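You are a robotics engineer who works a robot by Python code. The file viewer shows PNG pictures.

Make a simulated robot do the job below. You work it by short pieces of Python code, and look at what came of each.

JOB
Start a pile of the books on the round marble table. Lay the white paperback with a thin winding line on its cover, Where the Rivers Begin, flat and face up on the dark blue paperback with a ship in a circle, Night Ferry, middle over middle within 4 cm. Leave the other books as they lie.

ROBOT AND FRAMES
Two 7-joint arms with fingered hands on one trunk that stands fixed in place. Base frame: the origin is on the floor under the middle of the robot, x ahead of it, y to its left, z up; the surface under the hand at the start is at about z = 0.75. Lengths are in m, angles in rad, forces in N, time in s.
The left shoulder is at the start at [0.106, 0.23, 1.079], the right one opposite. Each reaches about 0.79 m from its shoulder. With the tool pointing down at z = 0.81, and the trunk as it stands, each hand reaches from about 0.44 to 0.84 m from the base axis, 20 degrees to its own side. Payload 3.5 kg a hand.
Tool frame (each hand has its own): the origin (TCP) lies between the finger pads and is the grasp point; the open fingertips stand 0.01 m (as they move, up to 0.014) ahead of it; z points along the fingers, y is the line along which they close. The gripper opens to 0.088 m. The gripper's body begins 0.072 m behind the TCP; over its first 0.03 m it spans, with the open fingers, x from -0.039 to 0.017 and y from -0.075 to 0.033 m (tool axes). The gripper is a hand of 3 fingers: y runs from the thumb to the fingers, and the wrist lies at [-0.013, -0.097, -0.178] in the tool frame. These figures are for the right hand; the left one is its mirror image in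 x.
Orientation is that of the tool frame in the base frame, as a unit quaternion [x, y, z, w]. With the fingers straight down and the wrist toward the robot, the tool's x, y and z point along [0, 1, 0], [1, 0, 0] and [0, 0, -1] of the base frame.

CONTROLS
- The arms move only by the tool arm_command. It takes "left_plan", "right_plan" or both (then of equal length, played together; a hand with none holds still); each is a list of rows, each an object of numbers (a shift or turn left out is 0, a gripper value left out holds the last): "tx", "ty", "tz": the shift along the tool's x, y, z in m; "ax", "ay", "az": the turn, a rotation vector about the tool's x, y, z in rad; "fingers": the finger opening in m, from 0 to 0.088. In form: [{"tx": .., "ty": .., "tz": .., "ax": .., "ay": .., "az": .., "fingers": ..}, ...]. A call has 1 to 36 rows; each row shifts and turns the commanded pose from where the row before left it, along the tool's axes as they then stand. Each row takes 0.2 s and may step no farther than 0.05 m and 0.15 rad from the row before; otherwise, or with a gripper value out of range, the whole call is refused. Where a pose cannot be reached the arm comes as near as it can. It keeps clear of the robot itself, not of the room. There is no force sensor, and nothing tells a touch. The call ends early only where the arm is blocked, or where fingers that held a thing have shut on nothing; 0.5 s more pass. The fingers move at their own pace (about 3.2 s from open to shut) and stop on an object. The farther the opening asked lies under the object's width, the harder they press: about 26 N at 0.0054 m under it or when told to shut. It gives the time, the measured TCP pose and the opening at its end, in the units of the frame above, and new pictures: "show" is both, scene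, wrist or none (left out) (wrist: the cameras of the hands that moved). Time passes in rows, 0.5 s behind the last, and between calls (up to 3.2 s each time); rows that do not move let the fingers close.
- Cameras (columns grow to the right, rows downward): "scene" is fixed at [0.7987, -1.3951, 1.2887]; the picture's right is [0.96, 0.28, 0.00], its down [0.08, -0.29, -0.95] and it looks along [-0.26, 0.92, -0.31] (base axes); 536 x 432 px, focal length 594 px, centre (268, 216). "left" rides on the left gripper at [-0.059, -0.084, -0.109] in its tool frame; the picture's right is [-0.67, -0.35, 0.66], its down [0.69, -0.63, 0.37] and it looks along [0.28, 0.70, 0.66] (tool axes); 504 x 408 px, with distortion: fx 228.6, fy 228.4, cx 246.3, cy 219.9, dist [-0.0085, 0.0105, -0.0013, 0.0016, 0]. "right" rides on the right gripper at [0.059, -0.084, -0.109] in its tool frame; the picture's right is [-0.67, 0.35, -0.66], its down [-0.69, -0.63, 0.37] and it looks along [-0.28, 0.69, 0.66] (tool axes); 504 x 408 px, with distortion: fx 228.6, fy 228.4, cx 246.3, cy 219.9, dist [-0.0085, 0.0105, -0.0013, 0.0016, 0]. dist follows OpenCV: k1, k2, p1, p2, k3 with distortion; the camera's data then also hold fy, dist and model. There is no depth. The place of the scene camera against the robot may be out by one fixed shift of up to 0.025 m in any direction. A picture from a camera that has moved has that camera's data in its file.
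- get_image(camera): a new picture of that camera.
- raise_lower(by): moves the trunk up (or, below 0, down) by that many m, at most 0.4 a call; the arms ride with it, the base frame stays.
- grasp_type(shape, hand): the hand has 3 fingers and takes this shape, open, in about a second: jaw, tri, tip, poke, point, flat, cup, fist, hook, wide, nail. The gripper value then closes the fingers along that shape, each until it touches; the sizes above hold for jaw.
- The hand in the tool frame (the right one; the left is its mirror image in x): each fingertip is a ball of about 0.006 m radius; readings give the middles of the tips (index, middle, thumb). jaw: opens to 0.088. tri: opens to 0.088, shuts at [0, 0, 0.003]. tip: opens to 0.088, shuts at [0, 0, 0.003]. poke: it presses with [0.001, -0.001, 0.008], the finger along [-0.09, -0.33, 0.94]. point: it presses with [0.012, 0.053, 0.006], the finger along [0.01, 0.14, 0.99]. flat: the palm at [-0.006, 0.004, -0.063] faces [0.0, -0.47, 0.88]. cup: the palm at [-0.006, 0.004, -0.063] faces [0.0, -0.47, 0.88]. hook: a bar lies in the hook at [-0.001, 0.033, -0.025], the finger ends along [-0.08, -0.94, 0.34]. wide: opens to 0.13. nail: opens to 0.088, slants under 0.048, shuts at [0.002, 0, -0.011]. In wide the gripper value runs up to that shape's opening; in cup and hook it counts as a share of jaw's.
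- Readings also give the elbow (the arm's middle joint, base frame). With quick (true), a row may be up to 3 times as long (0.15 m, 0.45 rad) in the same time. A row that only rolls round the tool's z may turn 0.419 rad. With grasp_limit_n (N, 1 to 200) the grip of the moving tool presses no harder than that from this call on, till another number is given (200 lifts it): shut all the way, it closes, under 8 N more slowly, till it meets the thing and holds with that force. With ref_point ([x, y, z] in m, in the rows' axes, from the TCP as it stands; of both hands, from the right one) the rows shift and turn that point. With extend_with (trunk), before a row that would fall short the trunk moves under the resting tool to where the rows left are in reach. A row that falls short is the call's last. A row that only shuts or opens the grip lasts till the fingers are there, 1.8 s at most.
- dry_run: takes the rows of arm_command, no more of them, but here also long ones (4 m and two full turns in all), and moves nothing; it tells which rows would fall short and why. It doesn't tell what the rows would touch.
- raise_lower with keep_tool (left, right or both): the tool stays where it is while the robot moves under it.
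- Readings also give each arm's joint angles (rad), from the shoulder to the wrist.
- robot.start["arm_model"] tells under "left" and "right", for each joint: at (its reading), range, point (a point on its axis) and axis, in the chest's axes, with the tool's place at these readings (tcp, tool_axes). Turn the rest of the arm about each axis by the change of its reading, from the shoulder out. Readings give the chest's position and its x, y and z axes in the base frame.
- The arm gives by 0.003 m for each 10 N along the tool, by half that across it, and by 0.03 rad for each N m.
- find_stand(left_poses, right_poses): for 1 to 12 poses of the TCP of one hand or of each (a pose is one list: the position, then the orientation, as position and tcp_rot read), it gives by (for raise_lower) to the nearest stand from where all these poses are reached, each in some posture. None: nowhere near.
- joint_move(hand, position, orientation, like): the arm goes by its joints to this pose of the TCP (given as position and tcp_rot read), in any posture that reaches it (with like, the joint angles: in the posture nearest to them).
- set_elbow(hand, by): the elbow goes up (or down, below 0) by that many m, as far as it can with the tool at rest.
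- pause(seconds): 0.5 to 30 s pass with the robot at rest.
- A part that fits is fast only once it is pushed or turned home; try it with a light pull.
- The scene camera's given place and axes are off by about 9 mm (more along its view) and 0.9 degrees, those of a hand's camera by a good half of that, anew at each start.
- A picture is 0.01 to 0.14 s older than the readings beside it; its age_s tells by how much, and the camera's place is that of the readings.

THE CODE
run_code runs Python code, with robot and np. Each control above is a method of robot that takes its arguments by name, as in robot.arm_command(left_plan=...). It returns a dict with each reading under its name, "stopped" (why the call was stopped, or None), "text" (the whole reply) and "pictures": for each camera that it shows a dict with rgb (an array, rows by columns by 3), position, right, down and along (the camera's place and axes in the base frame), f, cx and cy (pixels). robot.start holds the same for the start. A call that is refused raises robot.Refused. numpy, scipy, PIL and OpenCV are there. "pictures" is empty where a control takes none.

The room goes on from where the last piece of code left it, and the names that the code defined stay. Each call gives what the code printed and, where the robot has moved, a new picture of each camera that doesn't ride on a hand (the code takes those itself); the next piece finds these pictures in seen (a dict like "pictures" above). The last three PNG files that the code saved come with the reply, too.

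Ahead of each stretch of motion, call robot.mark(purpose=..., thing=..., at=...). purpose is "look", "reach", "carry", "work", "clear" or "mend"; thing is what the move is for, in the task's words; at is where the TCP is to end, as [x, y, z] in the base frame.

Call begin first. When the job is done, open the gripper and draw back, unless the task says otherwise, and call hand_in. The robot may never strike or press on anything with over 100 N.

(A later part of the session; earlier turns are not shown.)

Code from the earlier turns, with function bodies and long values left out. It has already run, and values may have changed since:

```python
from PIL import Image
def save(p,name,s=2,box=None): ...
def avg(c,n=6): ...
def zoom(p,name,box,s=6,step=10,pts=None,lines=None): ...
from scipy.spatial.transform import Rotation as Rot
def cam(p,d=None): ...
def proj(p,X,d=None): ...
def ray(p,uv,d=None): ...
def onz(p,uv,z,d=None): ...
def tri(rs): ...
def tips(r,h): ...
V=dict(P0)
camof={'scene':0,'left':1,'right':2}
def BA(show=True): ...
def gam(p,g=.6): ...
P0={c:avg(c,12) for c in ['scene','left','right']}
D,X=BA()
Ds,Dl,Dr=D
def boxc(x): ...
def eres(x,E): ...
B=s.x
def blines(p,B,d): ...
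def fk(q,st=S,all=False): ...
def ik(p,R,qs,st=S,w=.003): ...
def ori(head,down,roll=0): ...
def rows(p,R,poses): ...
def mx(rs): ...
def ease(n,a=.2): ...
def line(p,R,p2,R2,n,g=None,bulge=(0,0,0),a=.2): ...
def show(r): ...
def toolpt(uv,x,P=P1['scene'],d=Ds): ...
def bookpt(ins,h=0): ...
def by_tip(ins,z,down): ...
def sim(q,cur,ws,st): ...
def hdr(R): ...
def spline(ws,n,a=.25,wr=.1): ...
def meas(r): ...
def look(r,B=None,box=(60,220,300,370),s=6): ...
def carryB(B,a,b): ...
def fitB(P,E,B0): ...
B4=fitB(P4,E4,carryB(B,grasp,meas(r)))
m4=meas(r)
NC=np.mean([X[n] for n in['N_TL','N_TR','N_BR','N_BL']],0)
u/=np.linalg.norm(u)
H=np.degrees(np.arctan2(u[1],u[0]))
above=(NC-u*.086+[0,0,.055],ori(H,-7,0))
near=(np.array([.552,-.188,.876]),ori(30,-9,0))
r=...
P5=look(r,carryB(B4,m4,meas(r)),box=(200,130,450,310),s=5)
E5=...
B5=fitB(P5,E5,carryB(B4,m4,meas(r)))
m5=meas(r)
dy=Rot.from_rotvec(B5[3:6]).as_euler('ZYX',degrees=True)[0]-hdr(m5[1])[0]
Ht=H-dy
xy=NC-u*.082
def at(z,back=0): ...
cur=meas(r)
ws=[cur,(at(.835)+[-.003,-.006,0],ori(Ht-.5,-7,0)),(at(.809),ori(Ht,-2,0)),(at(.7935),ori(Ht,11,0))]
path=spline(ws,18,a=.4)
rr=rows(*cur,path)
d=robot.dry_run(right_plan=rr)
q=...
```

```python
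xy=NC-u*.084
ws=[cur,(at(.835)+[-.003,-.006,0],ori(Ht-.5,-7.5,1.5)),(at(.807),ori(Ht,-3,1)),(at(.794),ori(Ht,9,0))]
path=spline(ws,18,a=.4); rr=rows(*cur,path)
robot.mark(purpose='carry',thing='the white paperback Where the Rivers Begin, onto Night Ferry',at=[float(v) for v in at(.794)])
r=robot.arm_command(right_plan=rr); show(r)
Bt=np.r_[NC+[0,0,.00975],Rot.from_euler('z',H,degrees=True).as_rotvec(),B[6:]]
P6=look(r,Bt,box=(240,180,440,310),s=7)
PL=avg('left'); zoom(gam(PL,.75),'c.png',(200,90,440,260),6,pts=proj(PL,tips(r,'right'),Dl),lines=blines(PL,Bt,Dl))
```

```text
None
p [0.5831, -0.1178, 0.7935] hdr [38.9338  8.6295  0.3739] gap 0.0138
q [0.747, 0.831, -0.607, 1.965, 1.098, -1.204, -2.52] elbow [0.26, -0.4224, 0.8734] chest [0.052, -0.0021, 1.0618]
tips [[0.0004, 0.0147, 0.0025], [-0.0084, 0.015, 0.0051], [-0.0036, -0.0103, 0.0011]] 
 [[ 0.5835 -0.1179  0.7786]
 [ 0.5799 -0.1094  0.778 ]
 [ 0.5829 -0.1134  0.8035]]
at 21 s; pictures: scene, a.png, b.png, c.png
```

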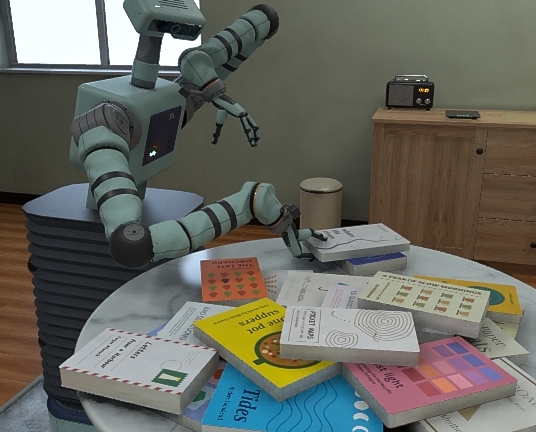

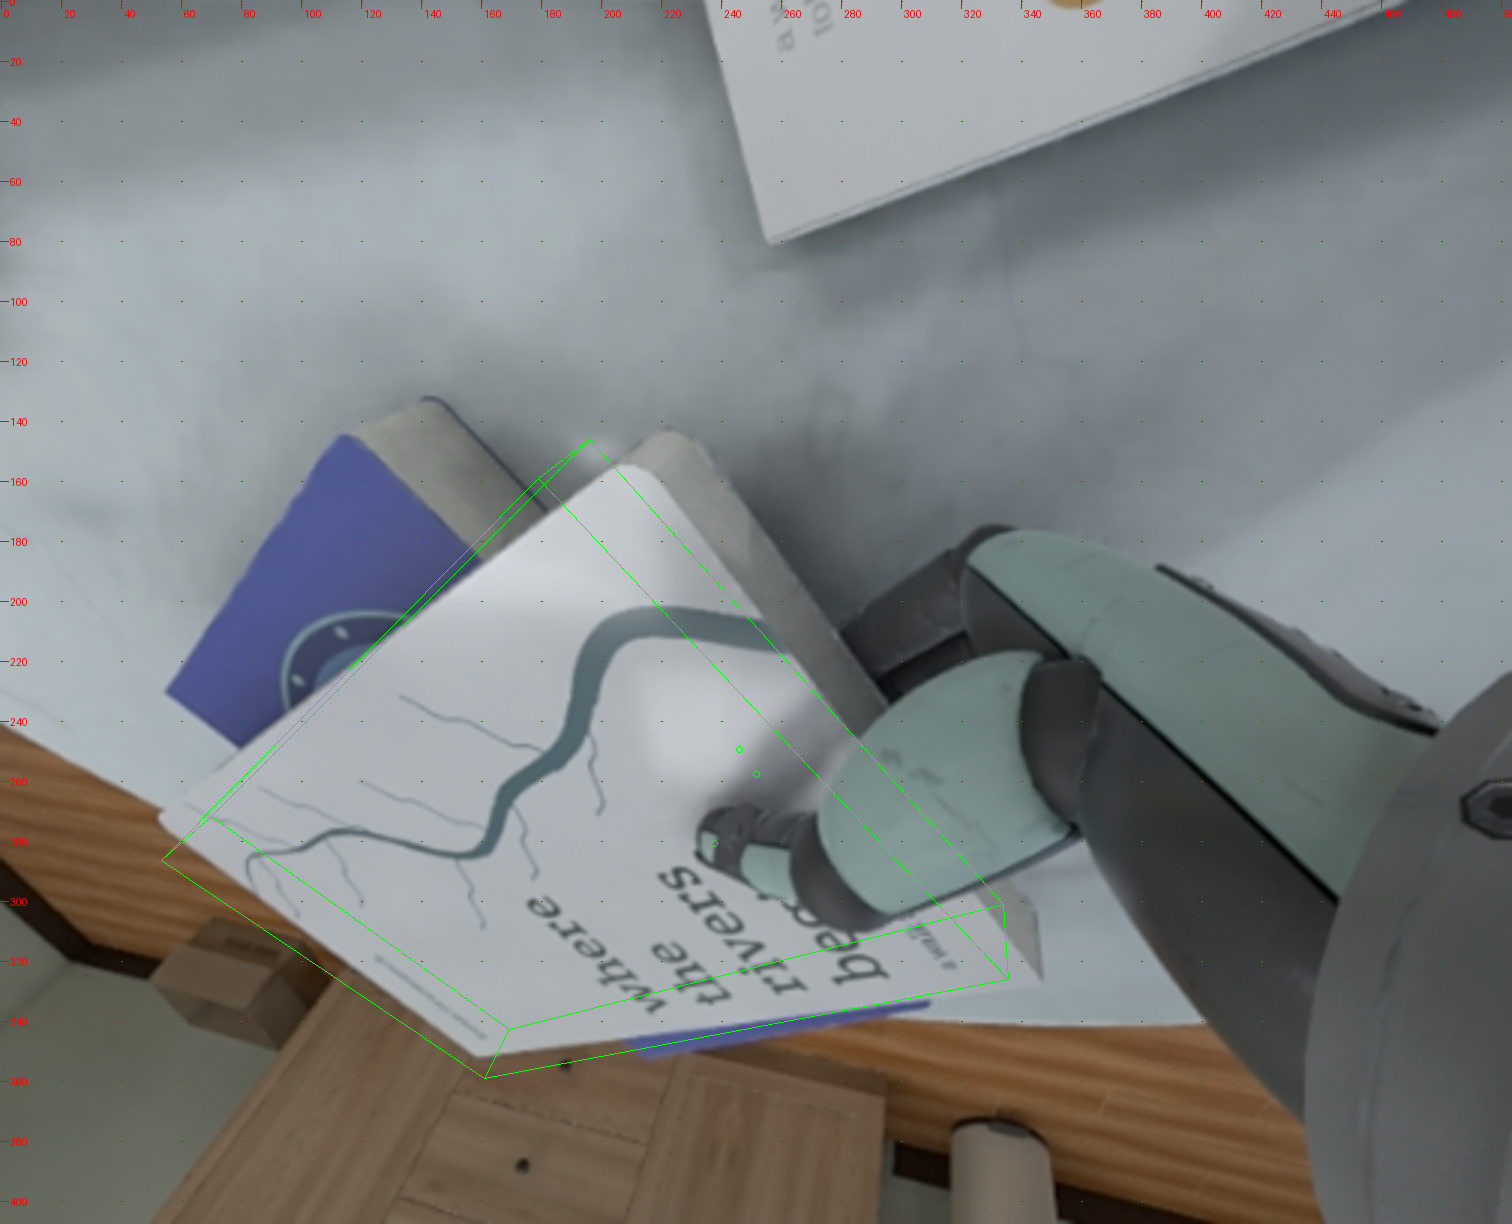

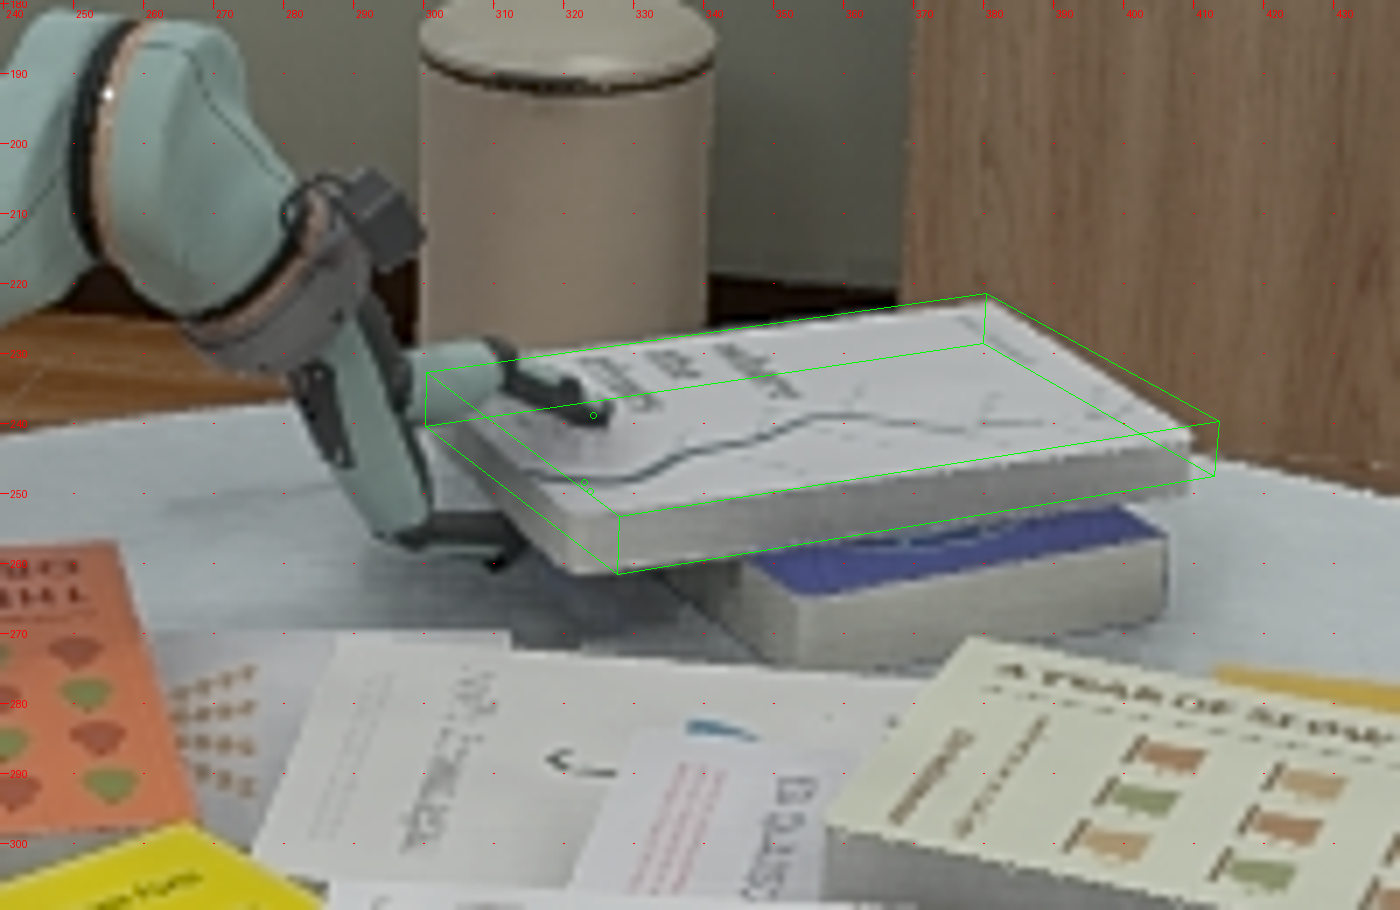

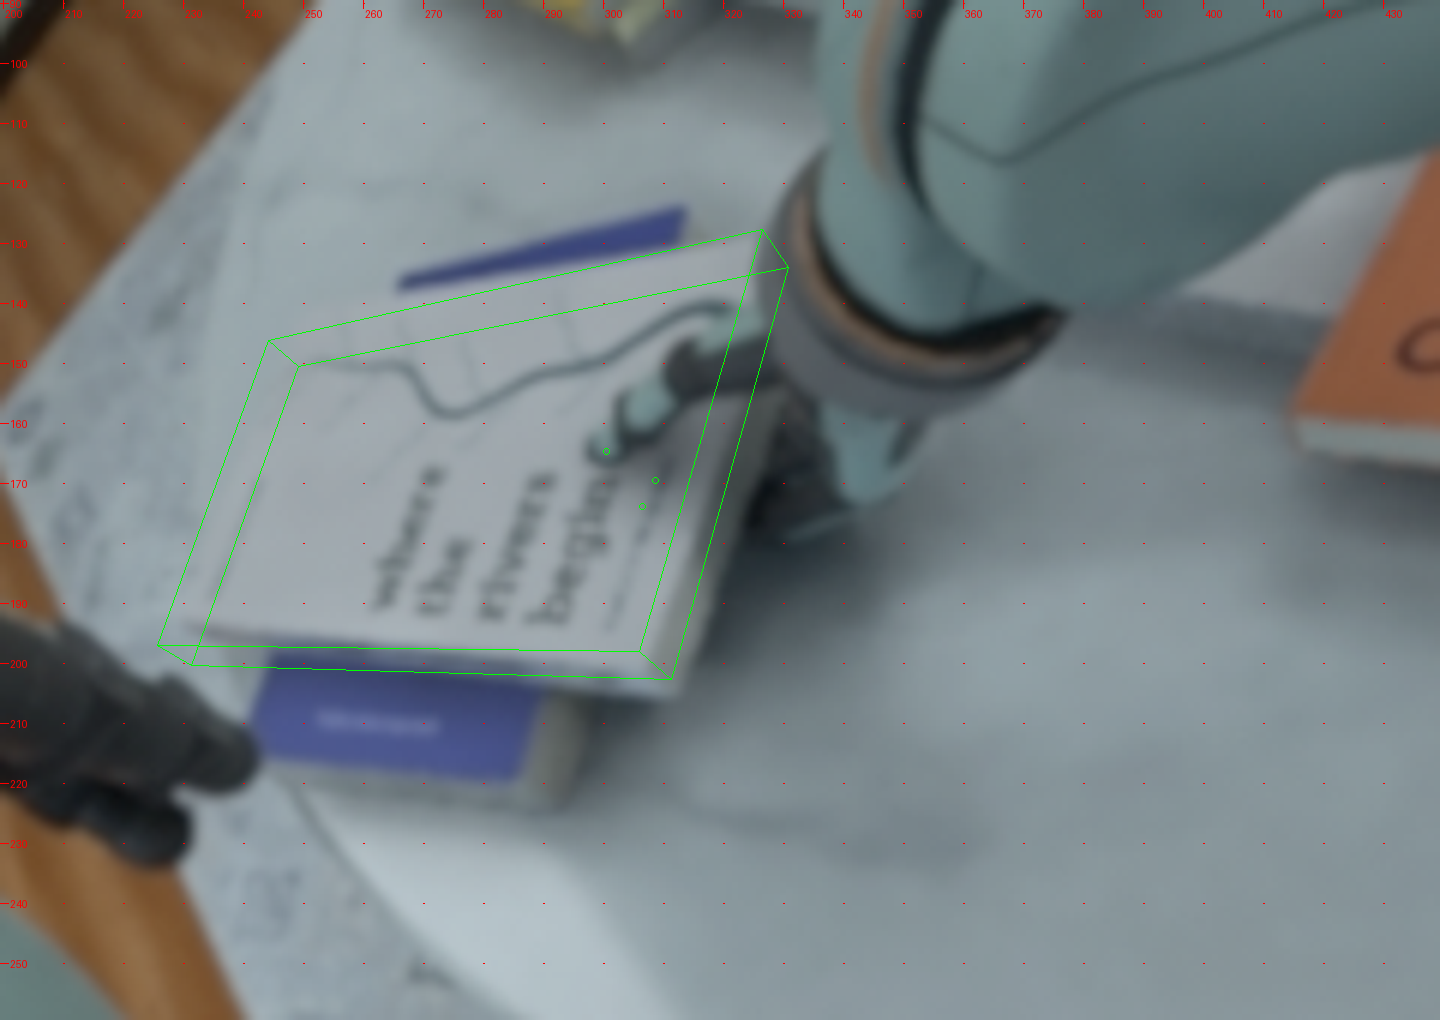

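```python
cur=meas(r); xy=cur[0].copy(); lf=np.array([-u[1],u[0],0])
rel=(at(.7935),ori(Ht,12,0))
p1=line(*cur,*rel,4,.033)+[(rel[0],rel[1],.033)]
ws=[rel,(at(.7935,.025),ori(Ht,16,0)),(at(.795,.054)+lf*.003,ori(Ht,26,0)),(at(.83,.075)+lf*.005,ori(Ht-2,29,0)),(at(.89,.115),ori(Ht-6,29,0))]
path=p1+spline(ws,16,a=.35); rr=rows(*cur,path); rr[4]=dict(fingers=.033); print(mx(rr))
q=np.array(r['right_joint angles'])
for w in path:
    p,R=w[:2]; q,e=ik(p,R,q,r); tp=p+R.apply([0,.0225,.003]); print('tip s,z',round((tp-NC)@u,3),tp[2].round(3),'mcp',p+R.apply([.012,.03,-.072]),'elz',fk(q,r,True)[2][3][2].round(3))
d=robot.dry_run(right_plan=rr); print(d['text'])
if d['text'].startswith('every row'):
    robot.mark(purpose='clear',thing='the white paperback Where the Rivers Begin',at=[float(v) for v in ws[-1][0]])
    r=robot.arm_command(right_plan=rr); show(r)
P7={c:avg(c) for c in['scene','left','right']}
zoom(gam(P7['right'],.75),'a.png',(0,0,504,408),3,step=20)
zoom(gam(P7['scene'],.85),'b.png',(280,200,430,295),9)
zoom(gam(P7['left'],.85),'c.png',(210,105,350,240),8)
```

```text
Traceback (most recent call last):
  File "code22", line 5, in <module>
    path=p1+spline(ws,16,a=.35); rr=rows(*cur,path); rr[4]=dict(fingers=.033); print(mx(rr))
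                                                                                     ~~^^^^
  File "code8", line 28, in mx
    def mx(rs): return max(np.linalg.norm([r['tx'],r['ty'],r['tz']]) for r in rs),max(np.linalg.norm([r['ax'],r['ay'],r['az']]) for r in rs),len(rs)
                       ~~~^^^^^^^^^^^^^^^^^^^^^^^^^^^^^^^^^^^^^^^^^^^^^^^^^^^^^^^
  File "code8", line 28, in <genexpr>
    def mx(rs): return max(np.linalg.norm([r['tx'],r['ty'],r['tz']]) for r in rs),max(np.linalg.norm([r['ax'],r['ay'],r['az']]) for r in rs),len(rs)
                                           ~^^^^^^
KeyError: 'tx'
at 21 s; pictures: none, as the robot has not moved
```

```python
print(mx(rows(*cur,path)))
q=np.array(r['right_joint angles'])
for w in path:
    p,R=w[:2]; q,e=ik(p,R,q,r); tp=p+R.apply([0,.0225,.003]); print('tip s,z',round((tp-NC)@u,3),tp[2].round(3),'mcp',p+R.apply([.012,.03,-.072]),'elz',fk(q,r,True)[2][3][2].round(3))
d=robot.dry_run(right_plan=rr); print(d['text'])
if d['text'].startswith('every row'):
    robot.mark(purpose='clear',thing='the white paperback Where the Rivers Begin',at=[float(v) for v in ws[-1][0]])
    r=robot.arm_command(right_plan=rr); show(r)
P7={c:avg(c) for c in['scene','left','right']}
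zoom(gam(P7['right'],.75),'a.png',(0,0,504,408),3,step=20)
zoom(gam(P7['scene'],.85),'b.png',(280,200,430,295),9)
zoom(gam(P7['left'],.85),'c.png',(210,105,350,240),8)
```

```text
(np.float64(0.01632859109184803), np.float64(0.08126181764896526), 21)
tip s,z -0.085 0.771 mcp [ 0.5315 -0.1747  0.7756] elz 0.874
tip s,z -0.085 0.771 mcp [ 0.5313 -0.175   0.7768] elz 0.876
tip s,z -0.086 0.771 mcp [ 0.5311 -0.1752  0.7781] elz 0.878
tip s,z -0.086 0.771 mcp [ 0.531  -0.1753  0.7791] elz 0.88
tip s,z -0.086 0.771 mcp [ 0.531  -0.1753  0.7791] elz 0.88
tip s,z -0.089 0.771 mcp [ 0.5282 -0.1776  0.7796] elz 0.881
tip s,z -0.096 0.771 mcp [ 0.5234 -0.1814  0.7807] elz 0.883
tip s,z -0.105 0.771 mcp [ 0.5165 -0.1867  0.7825] elz 0.888
tip s,z -0.116 0.771 mcp [ 0.5077 -0.1928  0.7856] elz 0.894
tip s,z -0.131 0.772 mcp [ 0.4964 -0.1997  0.7924] elz 0.907
tip s,z -0.144 0.773 mcp [ 0.4864 -0.2056  0.799 ] elz 0.92
tip s,z -0.153 0.78 mcp [ 0.4789 -0.2096  0.8074] elz 0.928
tip s,z -0.16 0.794 mcp [ 0.4721 -0.2123  0.8235] elz 0.942
tip s,z -0.167 0.809 mcp [ 0.4655 -0.2154  0.8388] elz 0.954
tip s,z -0.175 0.821 mcp [ 0.4587 -0.2194  0.851 ] elz 0.964
tip s,z -0.183 0.833 mcp [ 0.4521 -0.2239  0.8631] elz 0.974
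tip s,z -0.191 0.845 mcp [ 0.4459 -0.2285  0.8745] elz 0.985
tip s,z -0.197 0.854 mcp [ 0.4409 -0.2325  0.8838] elz 0.994
tip s,z -0.202 0.861 mcp [ 0.4371 -0.2358  0.8909] elz 1.0
tip s,z -0.205 0.866 mcp [ 0.4344 -0.2381  0.8958] elz 1.005
tip s,z -0.207 0.869 mcp [ 0.433  -0.2395  0.8987] elz 1.008
every row is in reach
right fingertips at the last pose, as now bent (base frame): [[0.489, -0.19, 0.875], [0.484, -0.183, 0.874], [0.495, -0.181, 0.898]]
None
p [0.4921, -0.1877, 0.8894] hdr [32.882  29.2489 -0.0667] gap 0.0333
q [1.0, 1.253, -0.593, 2.323, 1.798, -1.737, -1.976] elbow [0.2655, -0.4862, 1.0034] chest [0.0499, -0.0017, 1.0629]
tips [[0.0047, 0.0233, 0.0044], [-0.009, 0.0226, 0.0023], [-0.0003, -0.0228, 0.0012]] 
 [[ 0.4883 -0.1958  0.8669]
 [ 0.4796 -0.1851  0.8685]
 [ 0.5022 -0.1808  0.9087]]
at 26 s; pictures: scene, a.png, b.png, c.png
```

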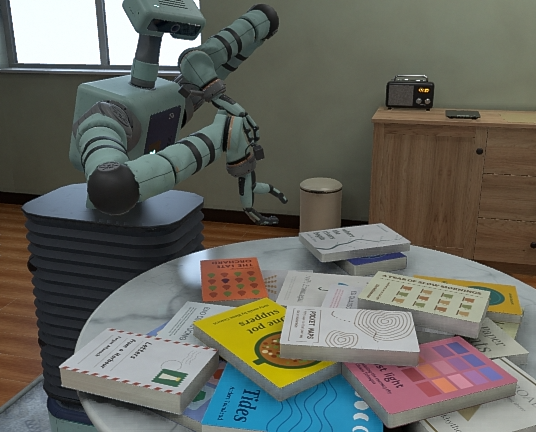

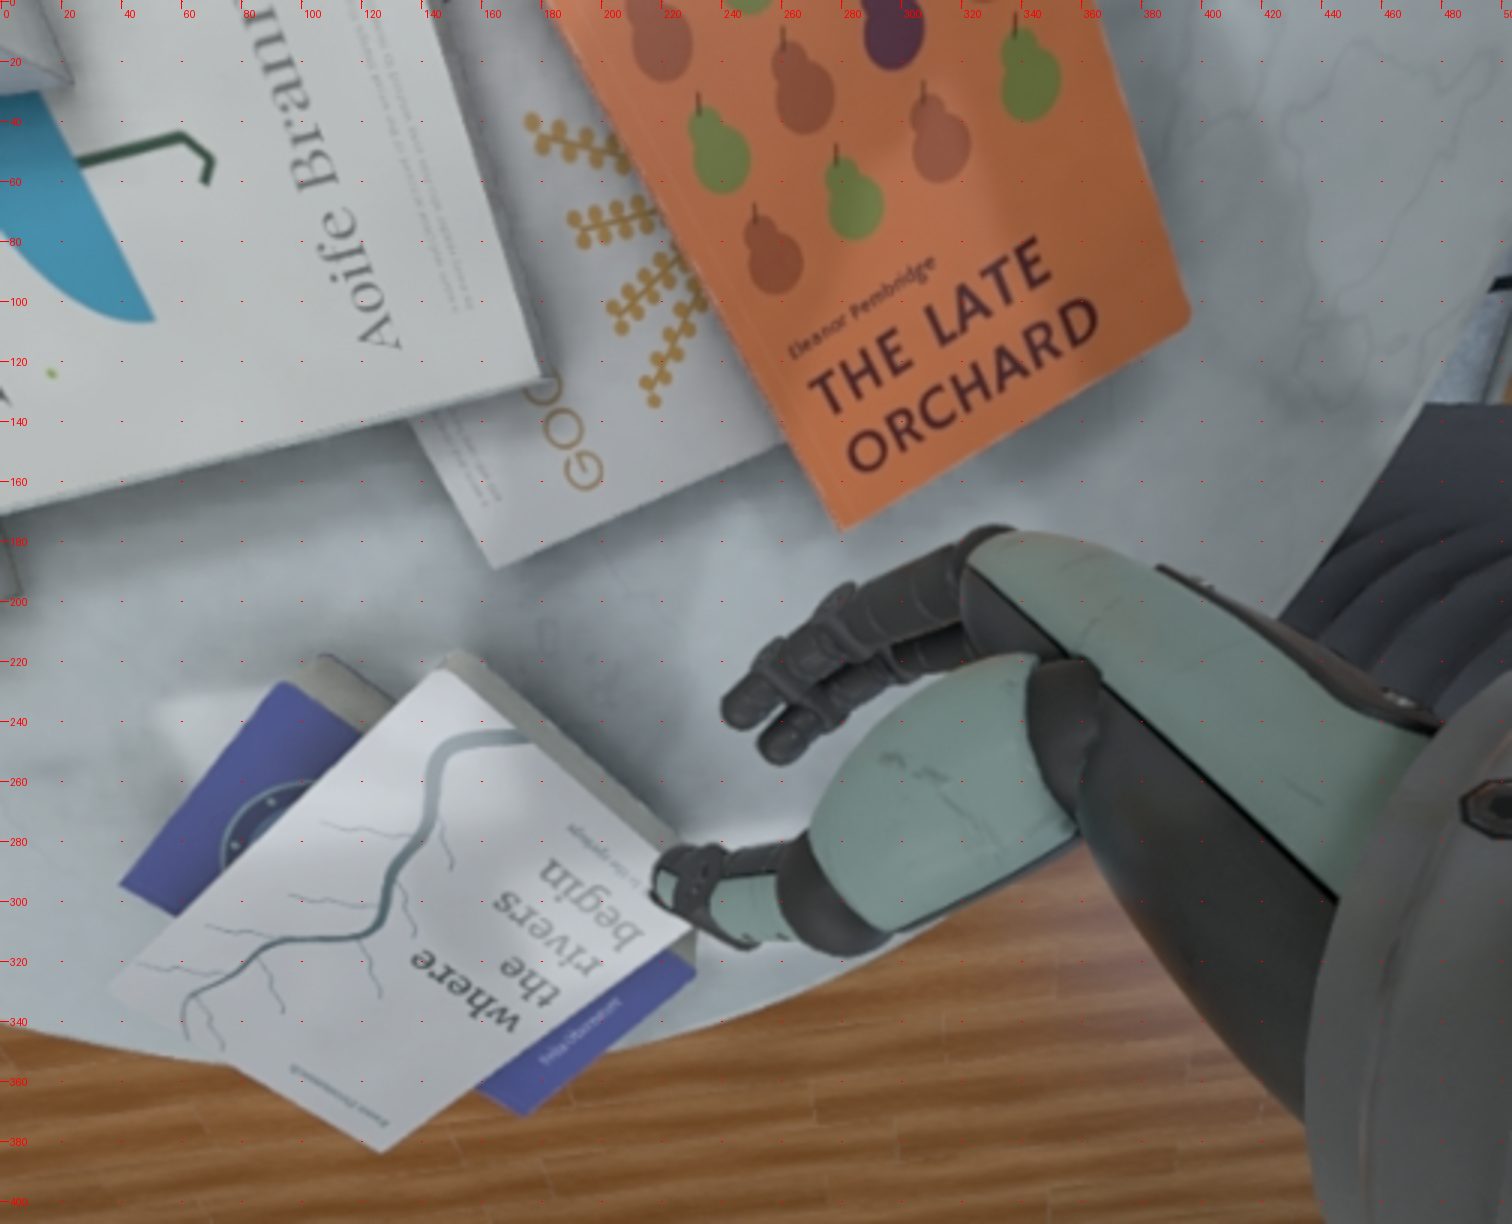

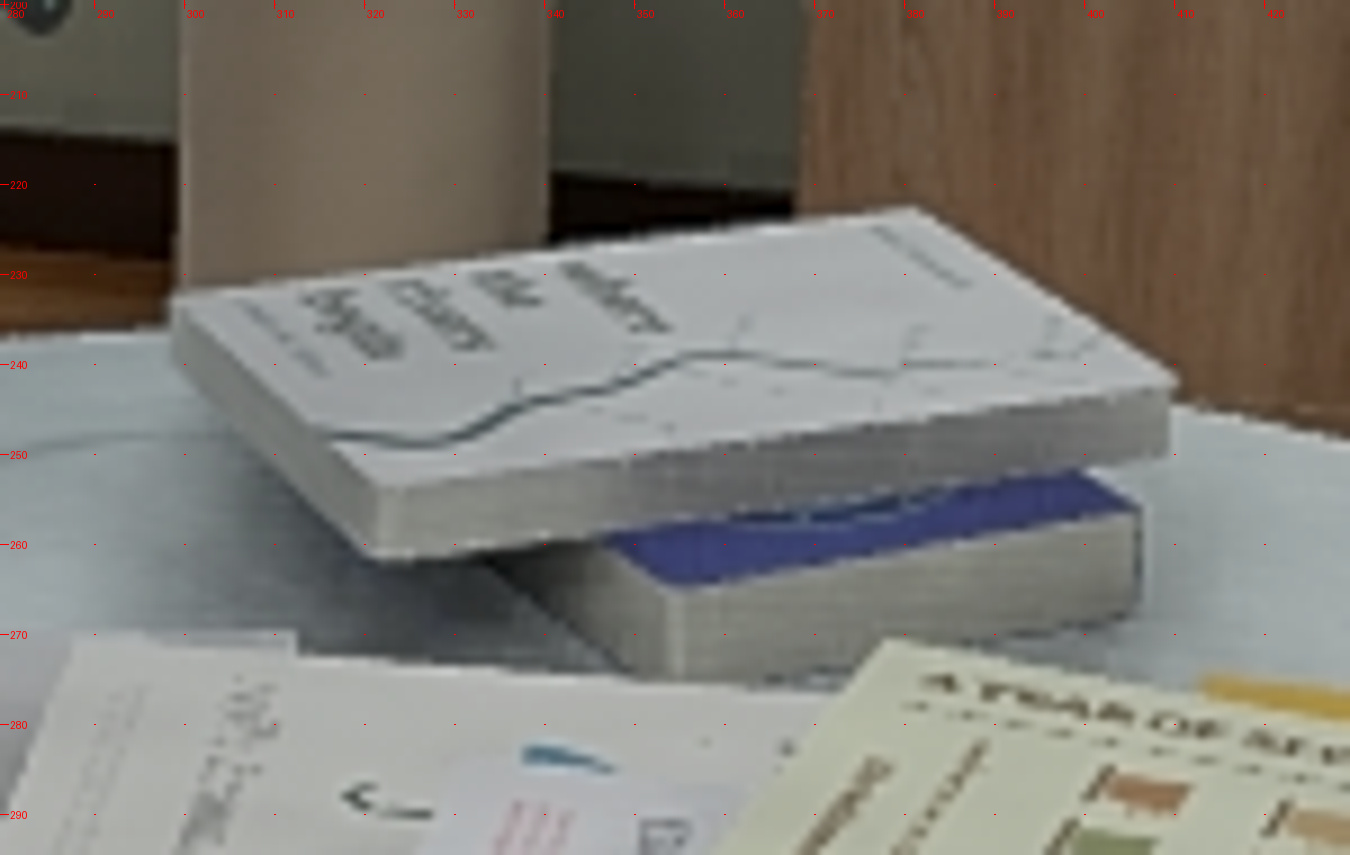

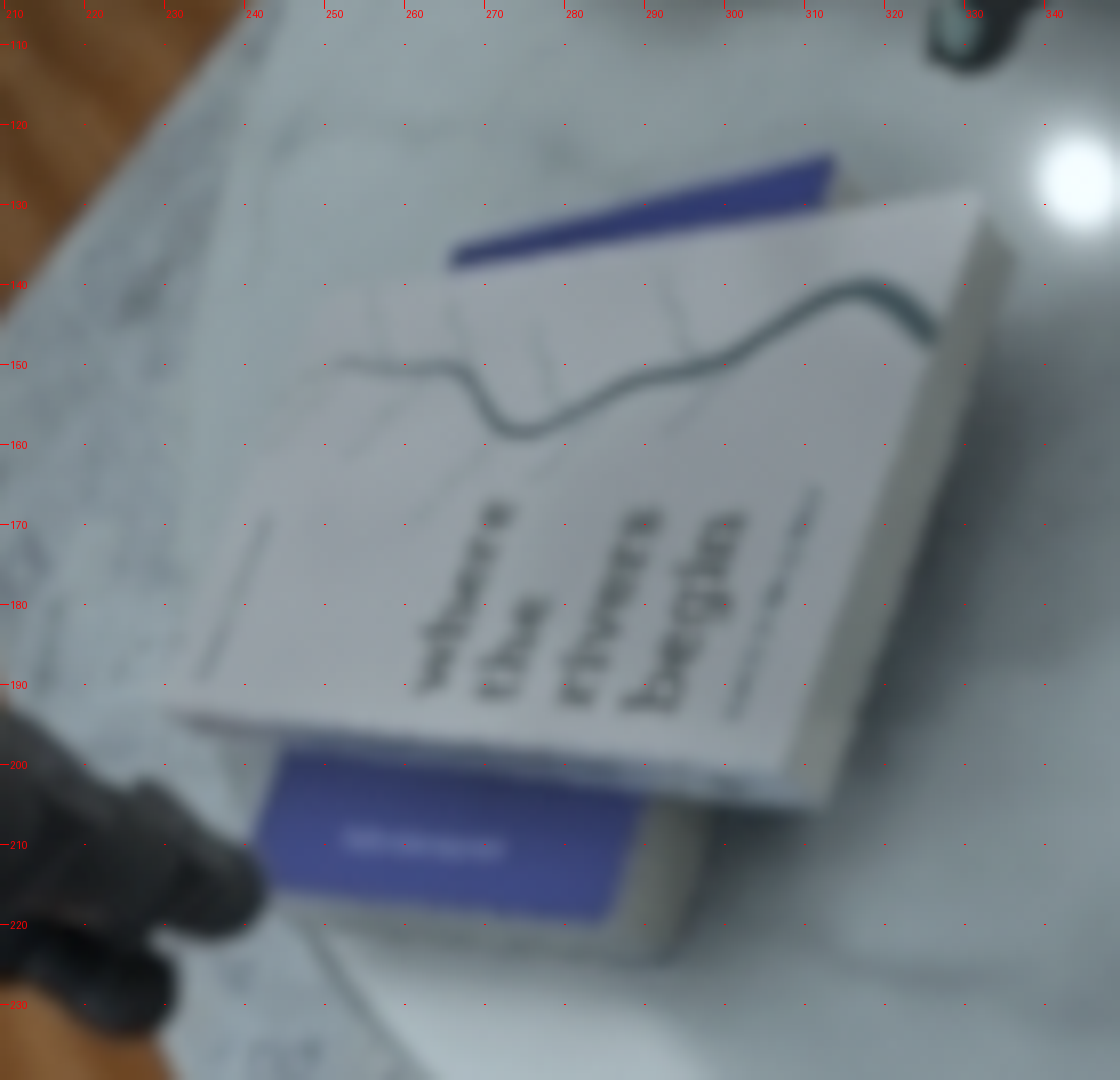

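```python
C={'BL':{'scene':(298.5,232.5),'left':(307,201.3)},'TL':{'scene':(381,222.5),'left':(229.5,193),'right':(127,384)},'TR':{'scene':(410.5,241.7),'right':(33.5,328.5)},'BR':{'scene':(321,254),'left':(333,127.5),'right':(147.5,220.5)}}
Cx={n:tri([ray(P7[c],uv,D[camof[c]]) for c,uv in o.items()])[0] for n,o in C.items()}; print(Cx)
print('offset',np.mean(list(Cx.values()),0)-NC)
df=np.abs(P7['scene']['rgb'].astype(float)-P0['scene']['rgb']).max(2)
Image.fromarray(np.clip(df*3,0,255).astype(np.uint8)).resize((1072,864)).save('d.png')
```

```text
{'BL': array([ 0.5136, -0.0761,  0.7995]), 'TL': array([0.6973, 0.0434, 0.8005]), 'TR': array([ 0.7753, -0.0761,  0.8007]), 'BR': array([ 0.5902, -0.1966,  0.8004])}
offset [-0.0067 -0.0085  0.0193]
at 26 s; pictures: d.png
```

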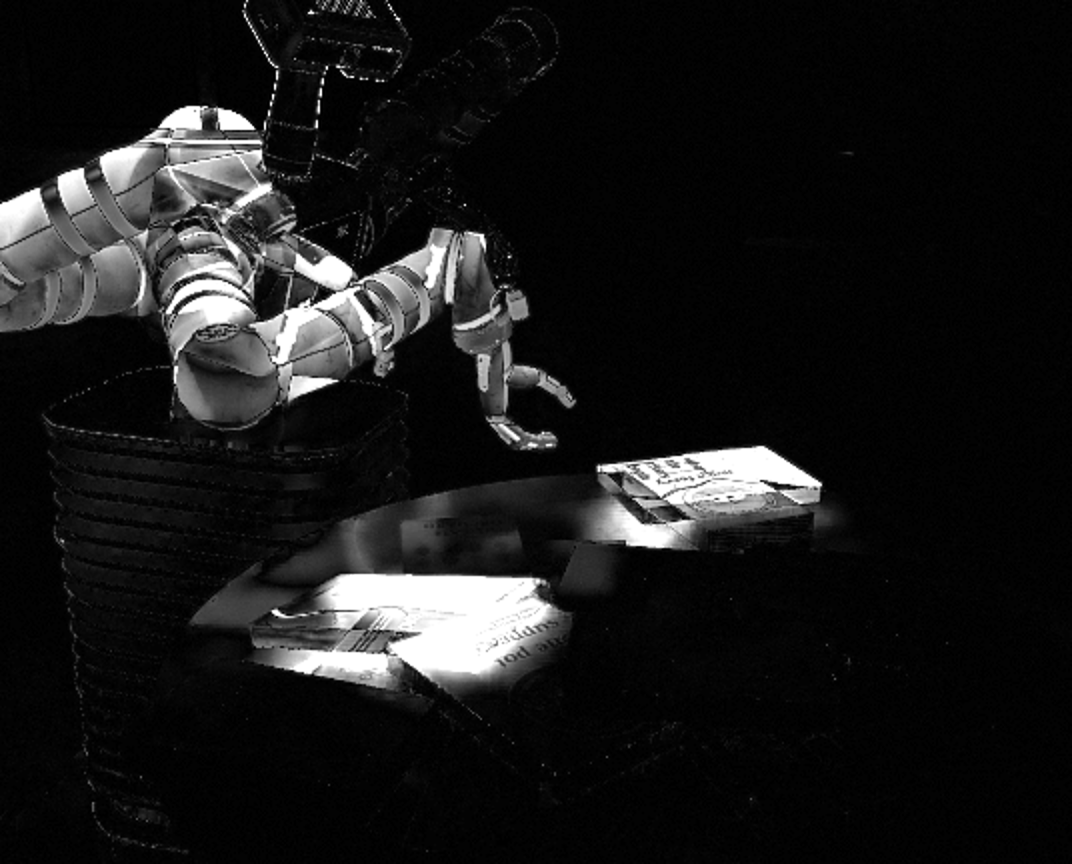

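Request:
hand_in()

```text
Handed in.
```

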